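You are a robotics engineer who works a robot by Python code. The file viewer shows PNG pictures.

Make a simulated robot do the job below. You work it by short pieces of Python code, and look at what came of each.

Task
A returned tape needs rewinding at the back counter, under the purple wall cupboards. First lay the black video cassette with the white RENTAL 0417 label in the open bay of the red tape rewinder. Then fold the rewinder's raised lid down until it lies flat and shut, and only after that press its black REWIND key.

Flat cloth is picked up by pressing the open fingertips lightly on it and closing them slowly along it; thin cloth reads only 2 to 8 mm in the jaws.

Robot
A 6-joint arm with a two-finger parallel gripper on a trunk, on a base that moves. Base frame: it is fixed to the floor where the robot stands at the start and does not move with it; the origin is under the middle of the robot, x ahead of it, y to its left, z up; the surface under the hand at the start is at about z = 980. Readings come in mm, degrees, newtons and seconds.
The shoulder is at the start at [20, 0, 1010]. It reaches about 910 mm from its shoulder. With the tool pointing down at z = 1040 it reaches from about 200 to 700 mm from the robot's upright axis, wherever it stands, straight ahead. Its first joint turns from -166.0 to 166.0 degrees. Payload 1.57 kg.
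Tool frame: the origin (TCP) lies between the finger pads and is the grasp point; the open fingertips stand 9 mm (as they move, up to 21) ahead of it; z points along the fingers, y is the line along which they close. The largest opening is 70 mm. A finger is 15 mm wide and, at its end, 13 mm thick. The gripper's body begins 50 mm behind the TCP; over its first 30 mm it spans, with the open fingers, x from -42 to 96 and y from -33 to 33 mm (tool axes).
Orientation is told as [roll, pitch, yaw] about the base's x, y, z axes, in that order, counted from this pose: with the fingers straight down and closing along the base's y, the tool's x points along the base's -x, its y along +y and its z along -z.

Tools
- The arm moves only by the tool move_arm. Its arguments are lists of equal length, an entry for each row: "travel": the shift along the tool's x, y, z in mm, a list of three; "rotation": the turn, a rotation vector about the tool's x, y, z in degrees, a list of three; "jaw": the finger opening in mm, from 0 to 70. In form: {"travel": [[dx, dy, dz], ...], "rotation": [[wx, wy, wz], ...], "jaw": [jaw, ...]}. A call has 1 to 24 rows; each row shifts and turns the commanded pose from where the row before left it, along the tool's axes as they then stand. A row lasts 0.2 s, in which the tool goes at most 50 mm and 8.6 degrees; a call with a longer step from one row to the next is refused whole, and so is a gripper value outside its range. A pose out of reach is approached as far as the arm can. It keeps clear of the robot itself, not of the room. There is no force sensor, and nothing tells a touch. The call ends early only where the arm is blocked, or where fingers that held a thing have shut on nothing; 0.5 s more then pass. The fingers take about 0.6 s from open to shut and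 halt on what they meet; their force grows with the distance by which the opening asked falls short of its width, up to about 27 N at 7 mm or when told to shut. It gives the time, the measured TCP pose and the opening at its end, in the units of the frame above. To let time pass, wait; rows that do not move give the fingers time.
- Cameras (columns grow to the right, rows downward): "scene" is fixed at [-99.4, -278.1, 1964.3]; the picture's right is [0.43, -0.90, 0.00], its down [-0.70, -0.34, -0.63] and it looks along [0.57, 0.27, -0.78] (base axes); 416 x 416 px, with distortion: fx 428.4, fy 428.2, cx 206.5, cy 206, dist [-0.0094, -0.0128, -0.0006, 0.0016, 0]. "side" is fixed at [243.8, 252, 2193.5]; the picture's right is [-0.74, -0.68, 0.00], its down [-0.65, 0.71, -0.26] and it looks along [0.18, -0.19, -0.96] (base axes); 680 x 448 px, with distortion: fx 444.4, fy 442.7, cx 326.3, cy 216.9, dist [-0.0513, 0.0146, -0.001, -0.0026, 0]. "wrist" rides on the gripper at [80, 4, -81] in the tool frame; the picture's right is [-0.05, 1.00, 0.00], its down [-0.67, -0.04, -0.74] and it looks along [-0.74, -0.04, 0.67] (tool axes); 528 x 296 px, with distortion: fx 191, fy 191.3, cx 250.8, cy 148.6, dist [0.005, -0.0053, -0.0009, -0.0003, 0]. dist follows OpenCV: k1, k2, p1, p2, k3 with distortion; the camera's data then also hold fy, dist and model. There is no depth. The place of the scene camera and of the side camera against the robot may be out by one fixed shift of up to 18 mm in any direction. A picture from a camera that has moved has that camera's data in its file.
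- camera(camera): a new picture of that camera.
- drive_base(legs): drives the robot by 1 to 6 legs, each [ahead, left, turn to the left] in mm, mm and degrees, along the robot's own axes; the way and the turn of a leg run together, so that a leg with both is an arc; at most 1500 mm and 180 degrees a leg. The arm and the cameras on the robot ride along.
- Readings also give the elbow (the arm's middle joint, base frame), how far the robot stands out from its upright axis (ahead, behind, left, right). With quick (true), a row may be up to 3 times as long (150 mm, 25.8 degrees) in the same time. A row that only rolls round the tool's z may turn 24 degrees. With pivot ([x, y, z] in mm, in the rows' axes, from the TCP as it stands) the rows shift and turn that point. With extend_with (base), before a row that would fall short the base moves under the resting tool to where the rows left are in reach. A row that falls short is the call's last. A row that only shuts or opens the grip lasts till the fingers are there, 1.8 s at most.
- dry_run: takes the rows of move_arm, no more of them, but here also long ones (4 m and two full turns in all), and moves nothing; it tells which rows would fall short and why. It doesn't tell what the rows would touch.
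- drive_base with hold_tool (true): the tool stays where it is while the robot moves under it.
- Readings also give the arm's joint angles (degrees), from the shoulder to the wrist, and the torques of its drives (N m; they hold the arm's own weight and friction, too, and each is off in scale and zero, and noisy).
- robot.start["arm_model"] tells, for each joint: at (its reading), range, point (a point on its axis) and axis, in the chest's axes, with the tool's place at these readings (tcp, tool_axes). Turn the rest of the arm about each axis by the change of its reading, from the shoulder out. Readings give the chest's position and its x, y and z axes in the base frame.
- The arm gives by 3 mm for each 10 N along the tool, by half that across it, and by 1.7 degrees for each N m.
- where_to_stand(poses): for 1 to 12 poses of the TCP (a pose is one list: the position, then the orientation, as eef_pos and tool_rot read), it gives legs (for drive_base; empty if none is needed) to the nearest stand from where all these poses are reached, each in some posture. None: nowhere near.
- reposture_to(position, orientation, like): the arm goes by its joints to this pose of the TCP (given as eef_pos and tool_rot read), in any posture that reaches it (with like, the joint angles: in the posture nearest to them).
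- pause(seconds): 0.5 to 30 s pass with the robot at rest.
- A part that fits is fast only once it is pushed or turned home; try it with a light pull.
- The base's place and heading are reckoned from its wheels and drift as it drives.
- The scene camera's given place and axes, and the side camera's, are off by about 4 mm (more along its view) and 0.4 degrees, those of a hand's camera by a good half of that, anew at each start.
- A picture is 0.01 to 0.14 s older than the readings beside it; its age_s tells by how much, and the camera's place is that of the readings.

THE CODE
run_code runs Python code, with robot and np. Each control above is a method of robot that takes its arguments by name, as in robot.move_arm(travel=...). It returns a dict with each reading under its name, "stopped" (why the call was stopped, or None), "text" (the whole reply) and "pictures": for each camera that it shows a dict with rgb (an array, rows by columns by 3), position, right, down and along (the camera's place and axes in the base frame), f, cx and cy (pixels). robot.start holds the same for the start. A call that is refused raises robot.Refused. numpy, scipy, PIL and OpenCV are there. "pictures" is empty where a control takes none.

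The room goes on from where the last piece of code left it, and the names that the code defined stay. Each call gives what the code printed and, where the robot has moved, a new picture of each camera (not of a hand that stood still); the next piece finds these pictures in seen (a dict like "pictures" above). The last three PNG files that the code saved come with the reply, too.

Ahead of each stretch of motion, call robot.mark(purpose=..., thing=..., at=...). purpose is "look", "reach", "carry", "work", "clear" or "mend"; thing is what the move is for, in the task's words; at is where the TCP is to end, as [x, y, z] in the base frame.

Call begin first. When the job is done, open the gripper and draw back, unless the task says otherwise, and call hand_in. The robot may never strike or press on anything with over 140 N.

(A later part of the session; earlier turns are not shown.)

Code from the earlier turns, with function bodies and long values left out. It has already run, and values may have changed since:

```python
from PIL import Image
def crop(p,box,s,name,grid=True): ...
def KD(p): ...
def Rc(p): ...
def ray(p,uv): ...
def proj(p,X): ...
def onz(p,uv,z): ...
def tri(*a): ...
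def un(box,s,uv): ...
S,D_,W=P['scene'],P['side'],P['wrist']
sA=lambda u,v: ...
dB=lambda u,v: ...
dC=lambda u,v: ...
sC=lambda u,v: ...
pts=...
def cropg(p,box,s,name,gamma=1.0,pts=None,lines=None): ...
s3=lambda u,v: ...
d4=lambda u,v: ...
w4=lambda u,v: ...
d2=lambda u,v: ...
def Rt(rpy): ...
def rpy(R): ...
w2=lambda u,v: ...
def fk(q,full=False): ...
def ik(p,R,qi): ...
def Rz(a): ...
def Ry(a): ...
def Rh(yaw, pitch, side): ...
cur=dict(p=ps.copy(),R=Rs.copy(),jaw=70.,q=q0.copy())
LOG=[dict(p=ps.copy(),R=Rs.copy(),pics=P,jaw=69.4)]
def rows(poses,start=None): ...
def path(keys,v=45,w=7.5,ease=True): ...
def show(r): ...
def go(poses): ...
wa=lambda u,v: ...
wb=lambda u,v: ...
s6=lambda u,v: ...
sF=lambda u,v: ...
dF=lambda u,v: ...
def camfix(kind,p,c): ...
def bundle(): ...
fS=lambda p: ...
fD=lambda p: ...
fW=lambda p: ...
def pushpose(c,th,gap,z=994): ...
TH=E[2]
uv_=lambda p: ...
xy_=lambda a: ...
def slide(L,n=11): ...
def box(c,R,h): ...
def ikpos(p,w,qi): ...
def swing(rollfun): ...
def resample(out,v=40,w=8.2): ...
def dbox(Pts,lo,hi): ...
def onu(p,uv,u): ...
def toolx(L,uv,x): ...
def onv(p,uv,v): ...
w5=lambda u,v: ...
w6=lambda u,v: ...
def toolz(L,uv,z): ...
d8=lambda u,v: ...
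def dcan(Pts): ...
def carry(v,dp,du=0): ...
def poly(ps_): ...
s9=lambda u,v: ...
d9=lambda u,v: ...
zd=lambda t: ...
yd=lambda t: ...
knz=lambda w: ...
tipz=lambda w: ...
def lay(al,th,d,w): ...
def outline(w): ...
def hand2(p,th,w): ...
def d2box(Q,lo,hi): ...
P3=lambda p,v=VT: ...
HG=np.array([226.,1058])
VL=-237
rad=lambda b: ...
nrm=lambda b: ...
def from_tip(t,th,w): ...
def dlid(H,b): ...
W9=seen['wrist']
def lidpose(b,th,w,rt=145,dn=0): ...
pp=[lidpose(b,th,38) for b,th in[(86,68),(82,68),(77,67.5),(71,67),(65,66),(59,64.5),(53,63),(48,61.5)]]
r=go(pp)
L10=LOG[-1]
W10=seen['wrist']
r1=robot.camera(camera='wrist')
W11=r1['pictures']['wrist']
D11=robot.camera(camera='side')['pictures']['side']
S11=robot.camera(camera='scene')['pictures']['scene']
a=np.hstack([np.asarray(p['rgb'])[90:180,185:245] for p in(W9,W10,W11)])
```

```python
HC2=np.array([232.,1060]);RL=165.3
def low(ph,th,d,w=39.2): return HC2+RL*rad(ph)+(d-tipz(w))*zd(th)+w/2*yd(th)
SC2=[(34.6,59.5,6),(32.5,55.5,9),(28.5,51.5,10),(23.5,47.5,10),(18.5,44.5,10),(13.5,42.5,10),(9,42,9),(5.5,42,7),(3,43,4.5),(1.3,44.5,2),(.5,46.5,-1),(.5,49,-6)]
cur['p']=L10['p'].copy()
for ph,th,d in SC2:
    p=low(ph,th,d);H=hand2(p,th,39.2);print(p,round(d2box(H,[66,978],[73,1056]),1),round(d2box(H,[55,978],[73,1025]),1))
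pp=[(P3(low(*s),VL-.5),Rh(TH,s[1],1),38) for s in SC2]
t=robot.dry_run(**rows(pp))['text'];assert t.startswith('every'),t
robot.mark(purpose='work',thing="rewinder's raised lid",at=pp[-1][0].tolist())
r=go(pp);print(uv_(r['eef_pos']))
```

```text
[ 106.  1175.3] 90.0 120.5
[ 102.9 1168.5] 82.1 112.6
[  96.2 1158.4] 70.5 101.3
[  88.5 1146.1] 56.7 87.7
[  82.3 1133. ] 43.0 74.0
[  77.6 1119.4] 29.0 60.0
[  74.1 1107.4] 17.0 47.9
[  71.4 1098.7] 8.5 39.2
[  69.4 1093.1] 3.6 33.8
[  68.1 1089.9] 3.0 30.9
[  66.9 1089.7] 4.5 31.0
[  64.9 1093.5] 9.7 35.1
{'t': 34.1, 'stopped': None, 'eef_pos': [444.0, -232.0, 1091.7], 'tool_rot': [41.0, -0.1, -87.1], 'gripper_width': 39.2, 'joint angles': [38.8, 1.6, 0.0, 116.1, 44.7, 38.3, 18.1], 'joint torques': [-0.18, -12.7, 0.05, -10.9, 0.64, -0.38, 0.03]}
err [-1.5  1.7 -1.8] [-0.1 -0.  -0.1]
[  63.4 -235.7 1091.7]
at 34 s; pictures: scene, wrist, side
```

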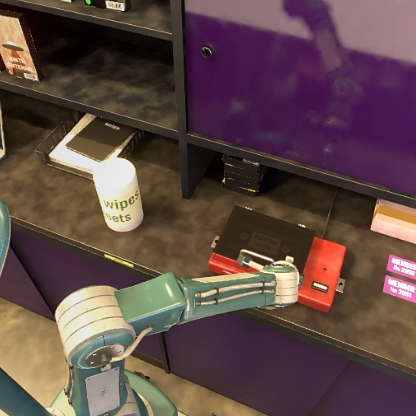

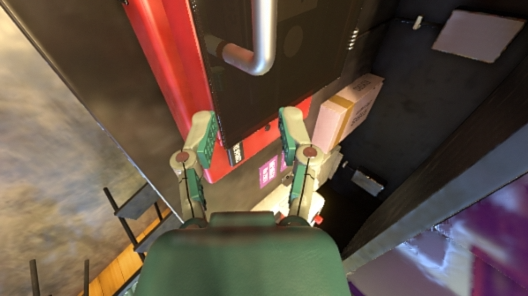

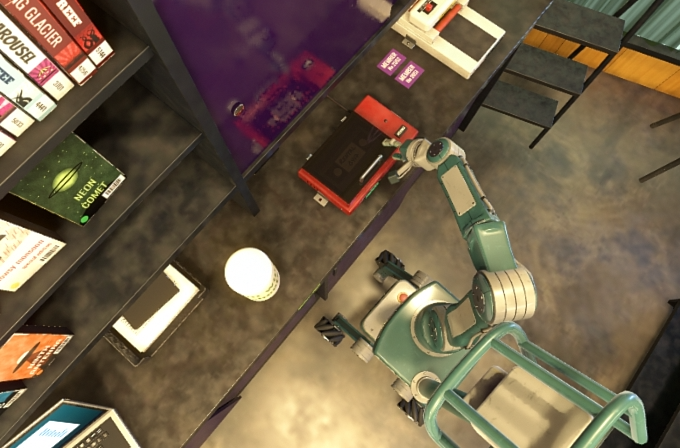

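```python
LOG[-1]['pics']=dict(seen);L12=LOG[-1];W12=seen['wrist']
cropg(W12,(150,0,370,200),6,'a.png',0.6)
cropg(W9,(70,80,200,160),10,'b.png',0.7)
cropg(seen['scene'],(200,190,360,320),7,'c.png',0.7)
```

```text
at 34 s; pictures: a.png, b.png, c.png
```

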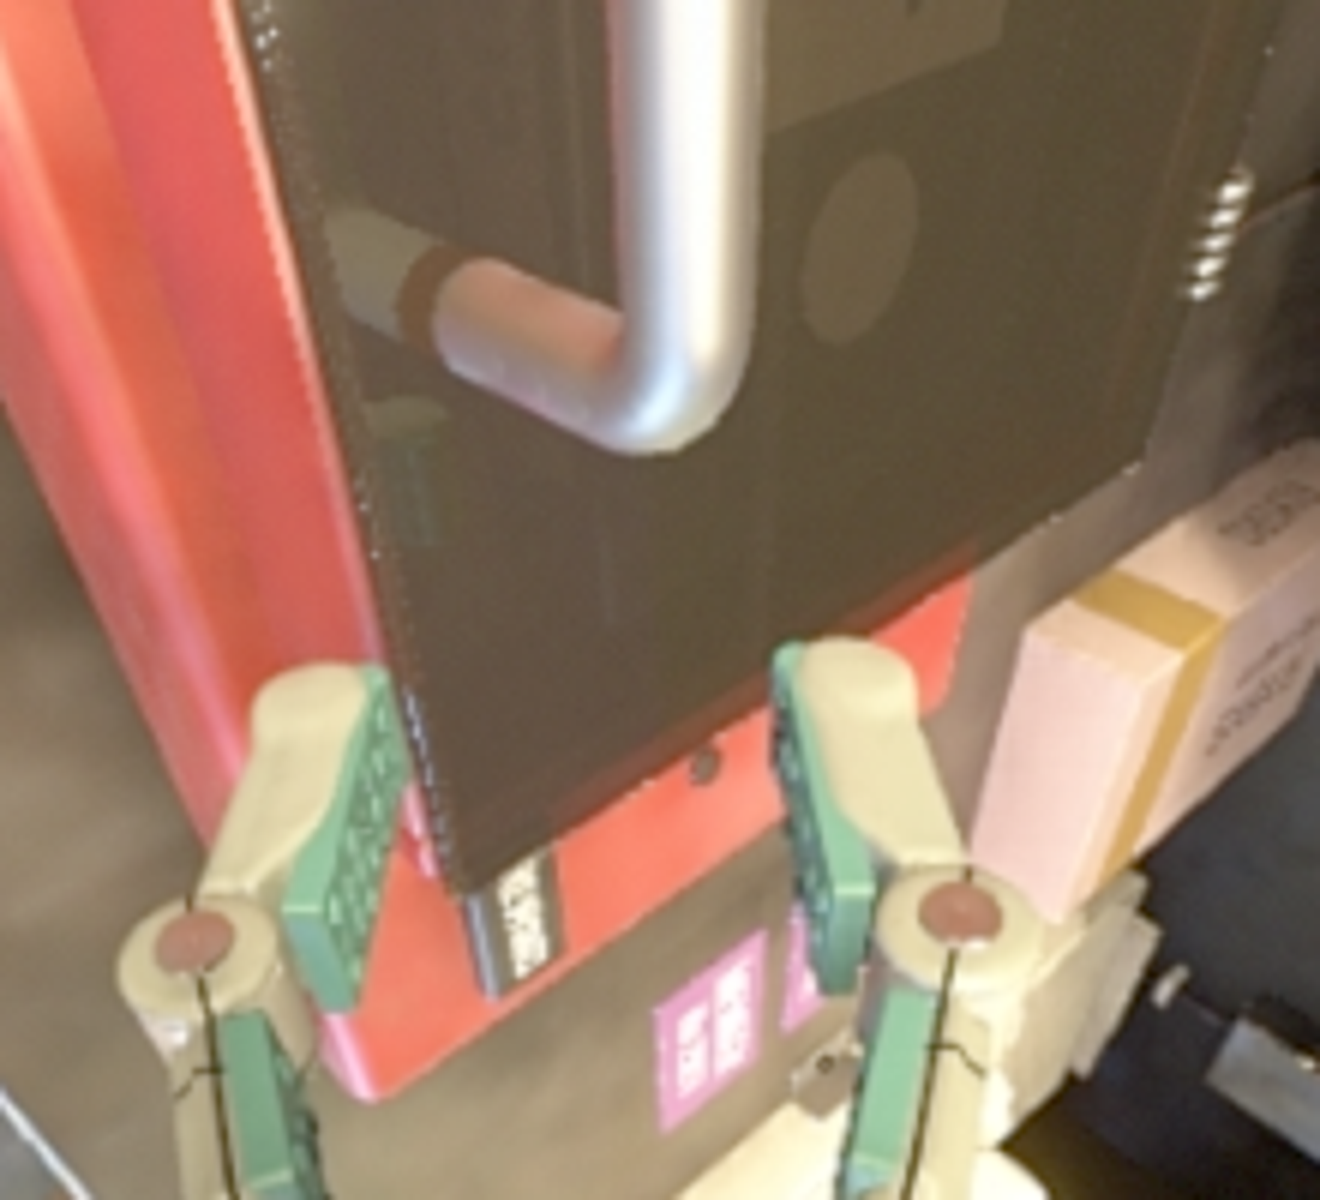

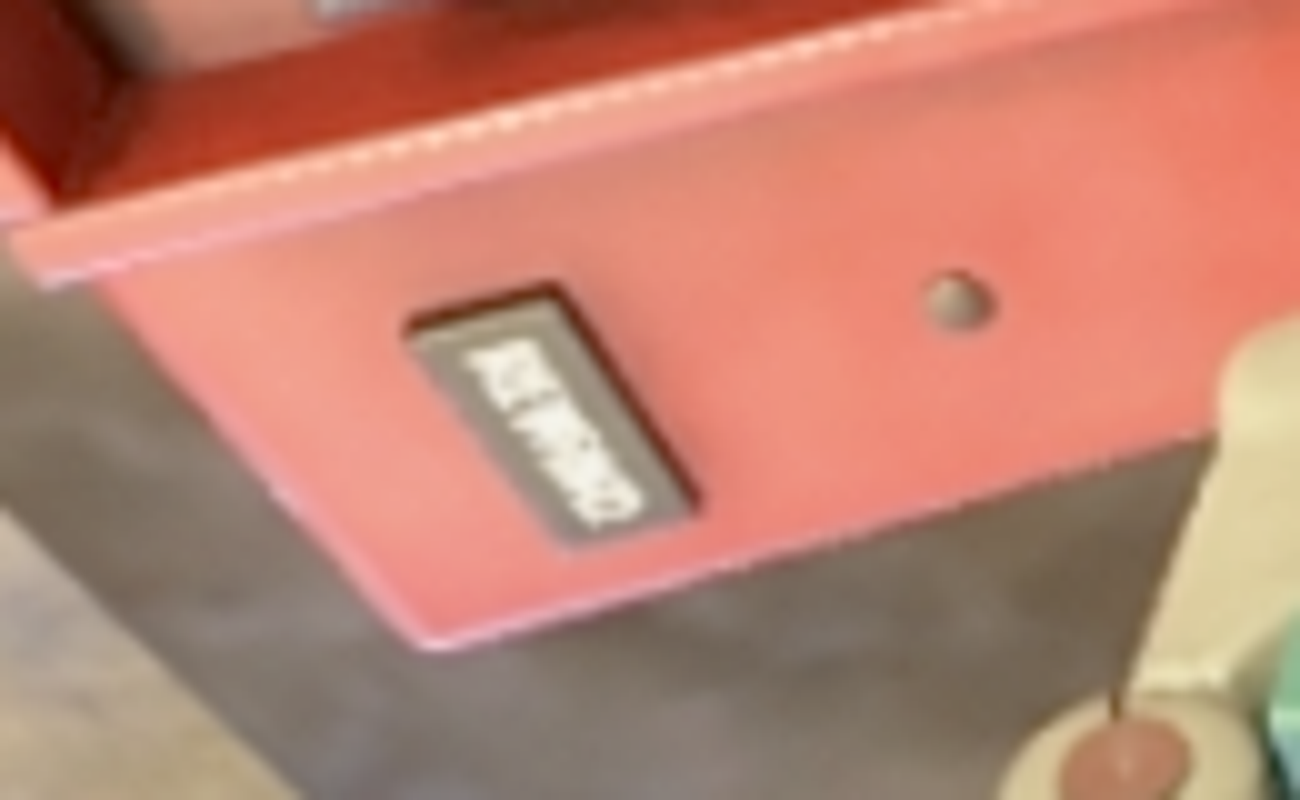

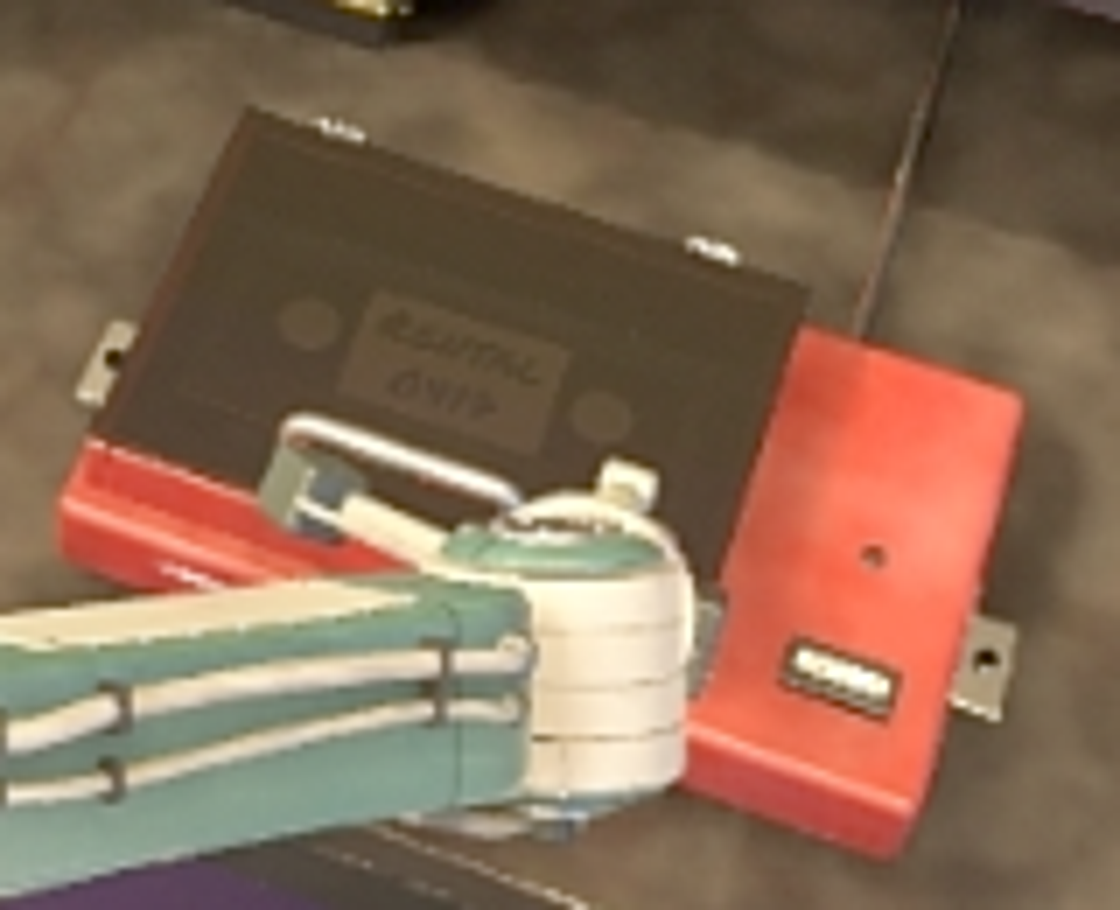

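```python
k9=lambda u,v:un((70,80),10,(u,v));k12=lambda u,v:un((150,0),6,(u,v));k10=lambda u,v:un((160,0),6,(u,v))
w9,w10,w12=fW(W9),fW(W10),fW(W12)
print('lid corners',onv(w12,k12(458,895),-275),onv(w12,k12(1142,465),-275))
for n,ob in {'key far front':[(w9,k9(572,552)),(w12,k12(500,995))],'key far back':[(w9,k9(696,513)),(w12,k12(567,948))],'key c':[(w9,k9(555,432)),(fS(S),pts['key'][0]),(fD(D_),pts['key'][1])],'led':[(w9,k9(960,301)),(w12,k12(705,765)),(w10,k10(408,640))],'key near front':[(w9,k9(405,338)),(w10,k10(126,676))],'body corner':[(w9,k9(430,652)),(w12,k12(368,1102)),(w10,k10(82,882))]}.items():
    x,e=tri(*ob);print(n,uv_(x),e)
KU,KV,KZ=91.5,-324.5,1029.5
RK=Rh(TH,88,1)
cur['p']=L12['p'].copy()
kp=lambda h:P3(np.array([KU,KZ+h])-21*zd(88),KV)
pp=path([(xy_([62,-250,1104]),Rh(TH,55,1),32),(xy_([80,-310,1100]),Rh(TH,77,1),6),(kp(22),RK,0),(kp(9),RK,0)],v=22)
for a,B,w in pp:
    k=uv_(a);th=np.degrees(np.arcsin(-B[2,2]));H=hand2(k[[0,2]],th,w+6);print(k,round(th),round(w),round(np.hypot(d2box(H,[65,978],[235,1061]),max(0,-276-k[1]-8)),1))
print(robot.dry_run(**rows(pp))['text'])
```

```text
lid corners [  67.5 -275.  1060.9] [ 227.1 -275.  1063.5]
key far front [  86.9 -345.8 1030.9] [0.4, 0.4]
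key far back [ 104.4 -345.1 1031.2] [0.2, 0.2]
key c [  92.9 -325.  1029.1] [2.5, 1.5, 1.1]
led [ 149.8 -326.4 1025.1] [0.1, 0.3, 0.3]
key near front [  85.5 -307.8 1029. ] [0.3, 0.3]
body corner [  57.3 -363.9 1021.2] [0.2, 0.3, 0.5]
[  62.3 -244.4 1101.5] 53 34 14.7
[  63.2 -263.4 1103.8] 60 26 17.5
[  69.5 -285.9 1102.8] 67 17 15.7
[  77.7 -305.5 1100.8] 75 9 26.0
[  85.9 -318.6 1091.3] 82 3 35.4
[  90.8 -324.5 1069.4] 88 0 40.5
[  90.8 -324.5 1059.5] 88 0 40.5
every row is in reach
at 34 s; pictures: scene, wrist, side
```

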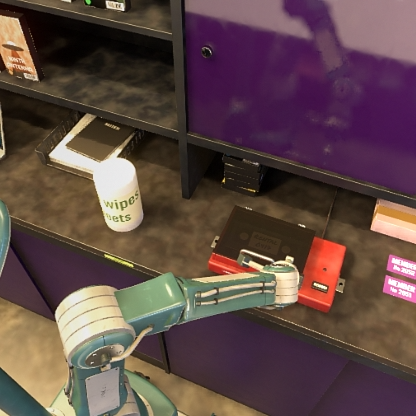

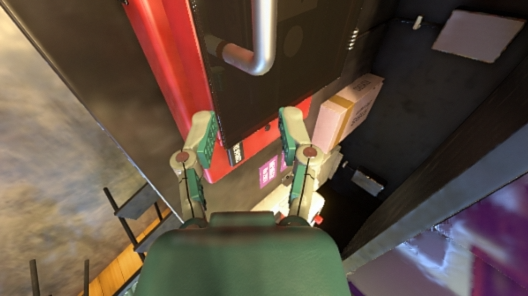

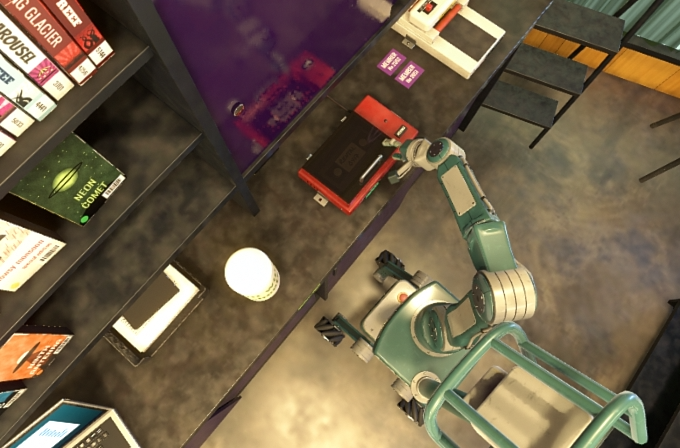

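```python
KU,KV,KZ=94,-326,1030
pp=path([(xy_([62,-250,1104]),Rh(TH,55,1),32),(xy_([82,-311,1100]),Rh(TH,77,1),6),(kp(22),RK,0),(kp(9),RK,0)],v=22)
pp=[(a,B,w if w>13 else 0) for a,B,w in pp]
robot.mark(purpose='reach',thing='black REWIND key',at=pp[-1][0].tolist())
r=go(pp);print(uv_(r['eef_pos']))
```

```text
{'t': 35.9, 'stopped': None, 'eef_pos': [479.2, -321.9, 1060.2], 'tool_rot': [1.8, -0.1, -87.0], 'gripper_width': 0.1, 'joint angles': [35.5, 27.4, 0.0, 78.4, 1.1, 72.6, 51.2], 'joint torques': [0.45, -20.75, 0.03, -10.82, 0.23, -0.09, -0.01]}
err [ 0.6 -1.3  0.2] [-0.1  0.2 -0. ]
[  93.8 -327.3 1060.2]
at 36 s; pictures: scene, wrist, side
```

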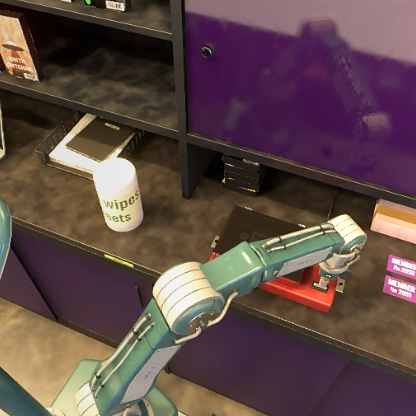

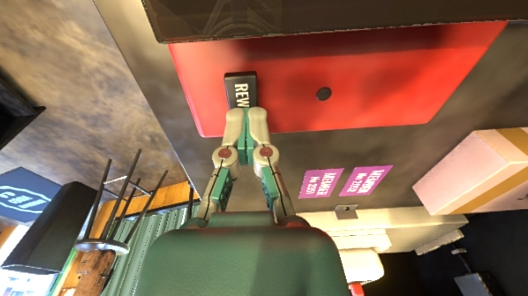

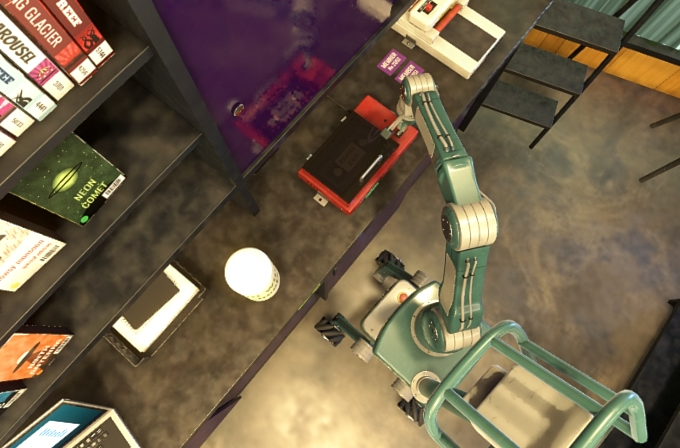

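```python
LOG[-1]['pics']=dict(seen);W13=seen['wrist']
pp=[(kp(h),RK,0) for h in(3,-2,-5.5,-7)]
robot.mark(purpose='work',thing='black REWIND key',at=pp[-1][0].tolist())
r=go(pp);print(uv_(r['eef_pos']))
```

```text
{'t': 36.8, 'stopped': None, 'eef_pos': [480.5, -322.6, 1049.1], 'tool_rot': [2.0, -0.3, -87.1], 'gripper_width': 0.1, 'joint angles': [35.5, 27.8, 0.0, 79.8, 1.1, 70.7, 51.1], 'joint torques': [0.29, -16.65, -0.1, -7.06, 0.12, -0.03, 0.0]}
err [ 1.9 -2.   5.1] [-0.3 -0.  -0.1]
[  95.1 -328.1 1049.1]
at 37 s; pictures: scene, wrist, side
```

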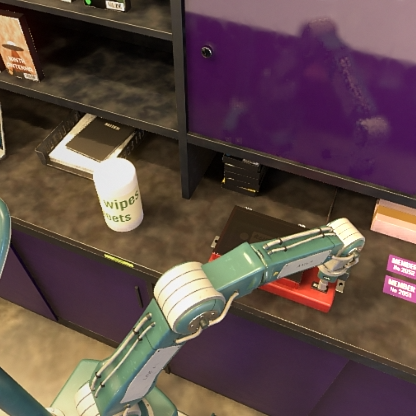

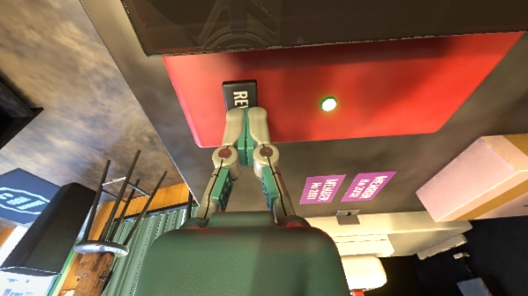

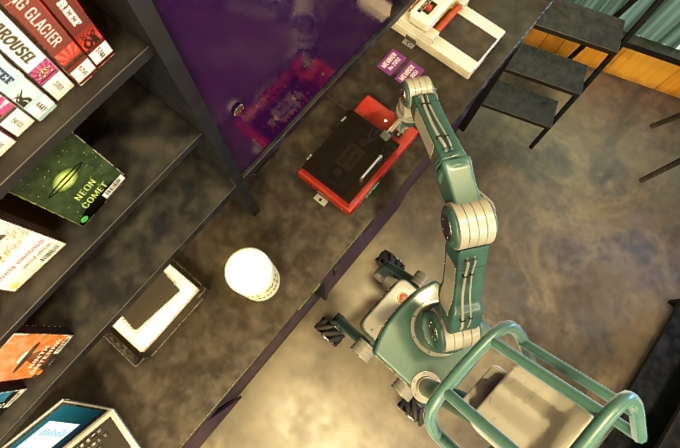

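```python
pp=path([(kp(22),RK,0),(xy_([60,-335,1135]),Rh(TH,84,1),45),(xy_([-20,-350,1175]),Rh(TH,76,1),70)],v=36)
pp=[(a,B,w if w>13 else 0) for a,B,w in pp]
t=robot.dry_run(**rows(pp))['text'];assert t.startswith('every'),t
robot.mark(purpose='clear',thing='black REWIND key',at=pp[-1][0].tolist())
r=go(pp)
Sf=robot.camera(camera='scene')['pictures']['scene'];Df=robot.camera(camera='side')['pictures']['side']
cropg(Sf,(200,190,360,320),7,'a.png',0.7);cropg(Df,(290,90,430,220),7,'b.png',0.6)
```

```text
{'t': 38.7, 'stopped': None, 'eef_pos': [369.7, -351.4, 1175.9], 'tool_rot': [13.9, 0.0, -87.0], 'gripper_width': 69.9, 'joint angles': [49.4, 11.0, 0.0, 84.3, 11.3, 76.4, 35.6], 'joint torques': [0.12, -16.58, -0.05, -11.0, 0.33, -0.1, 0.06]}
err [ 2.9 -0.8  0.9] [-0.   0.1 -0. ]
at 39 s; pictures: scene, wrist, side, a.png, b.png
```

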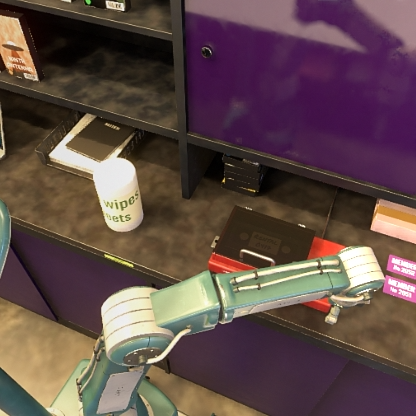

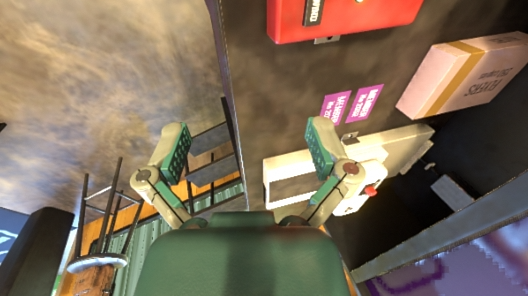

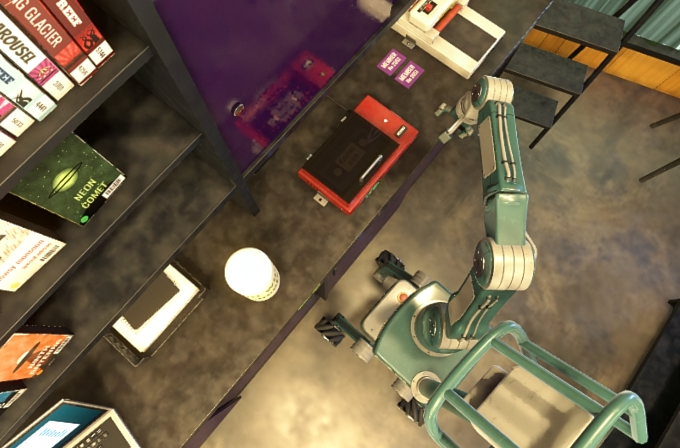

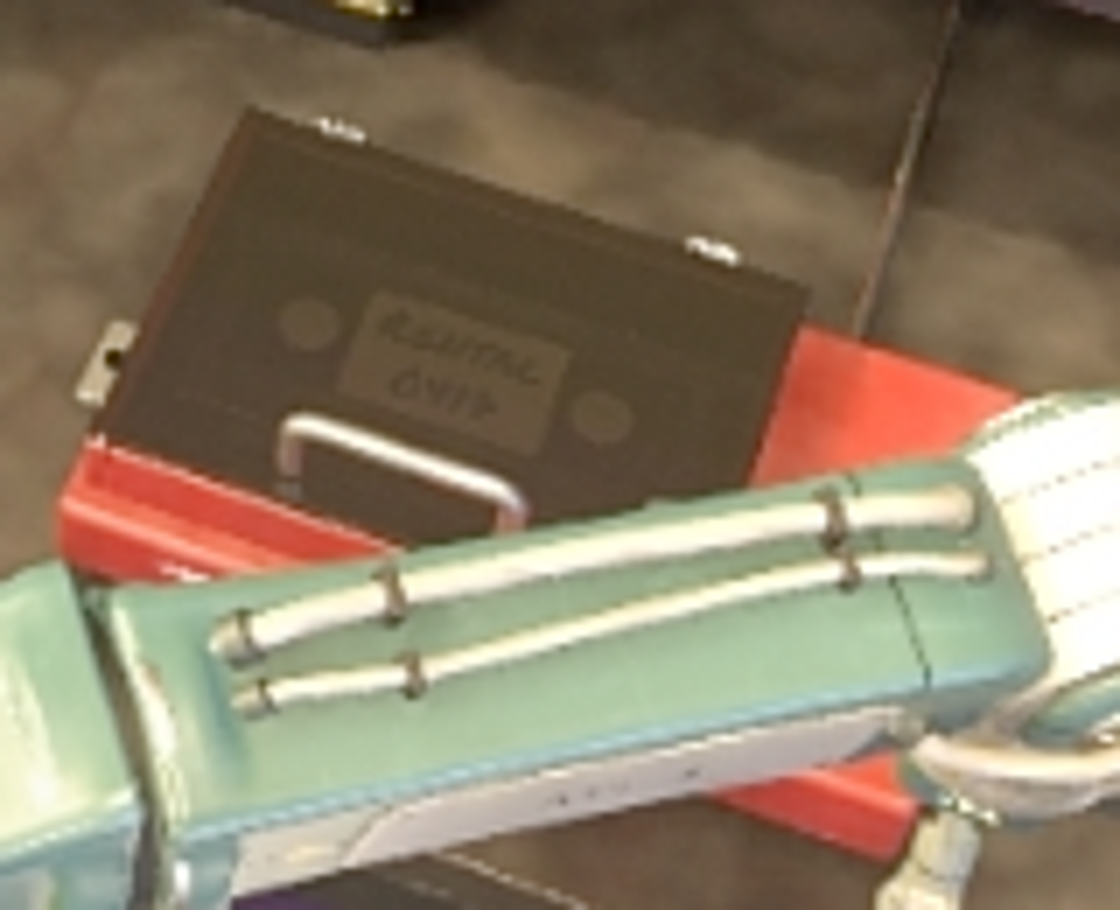

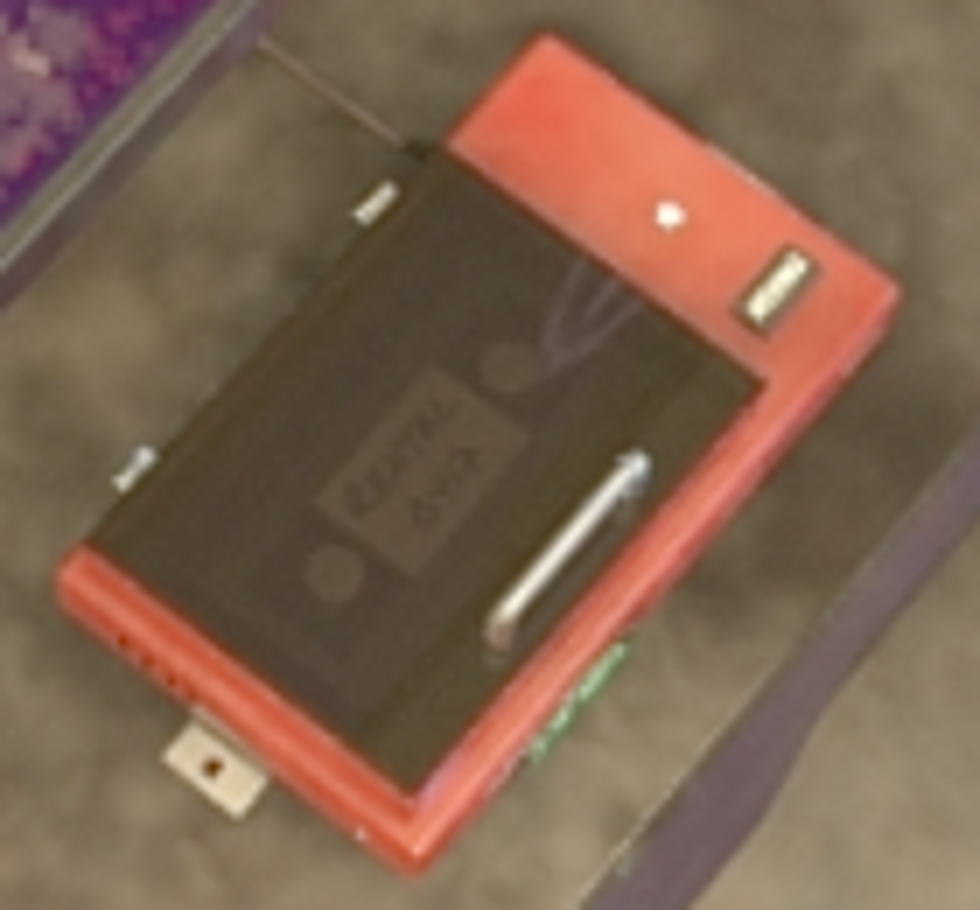

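Request:
hand_in()

```text
Handed in.
```

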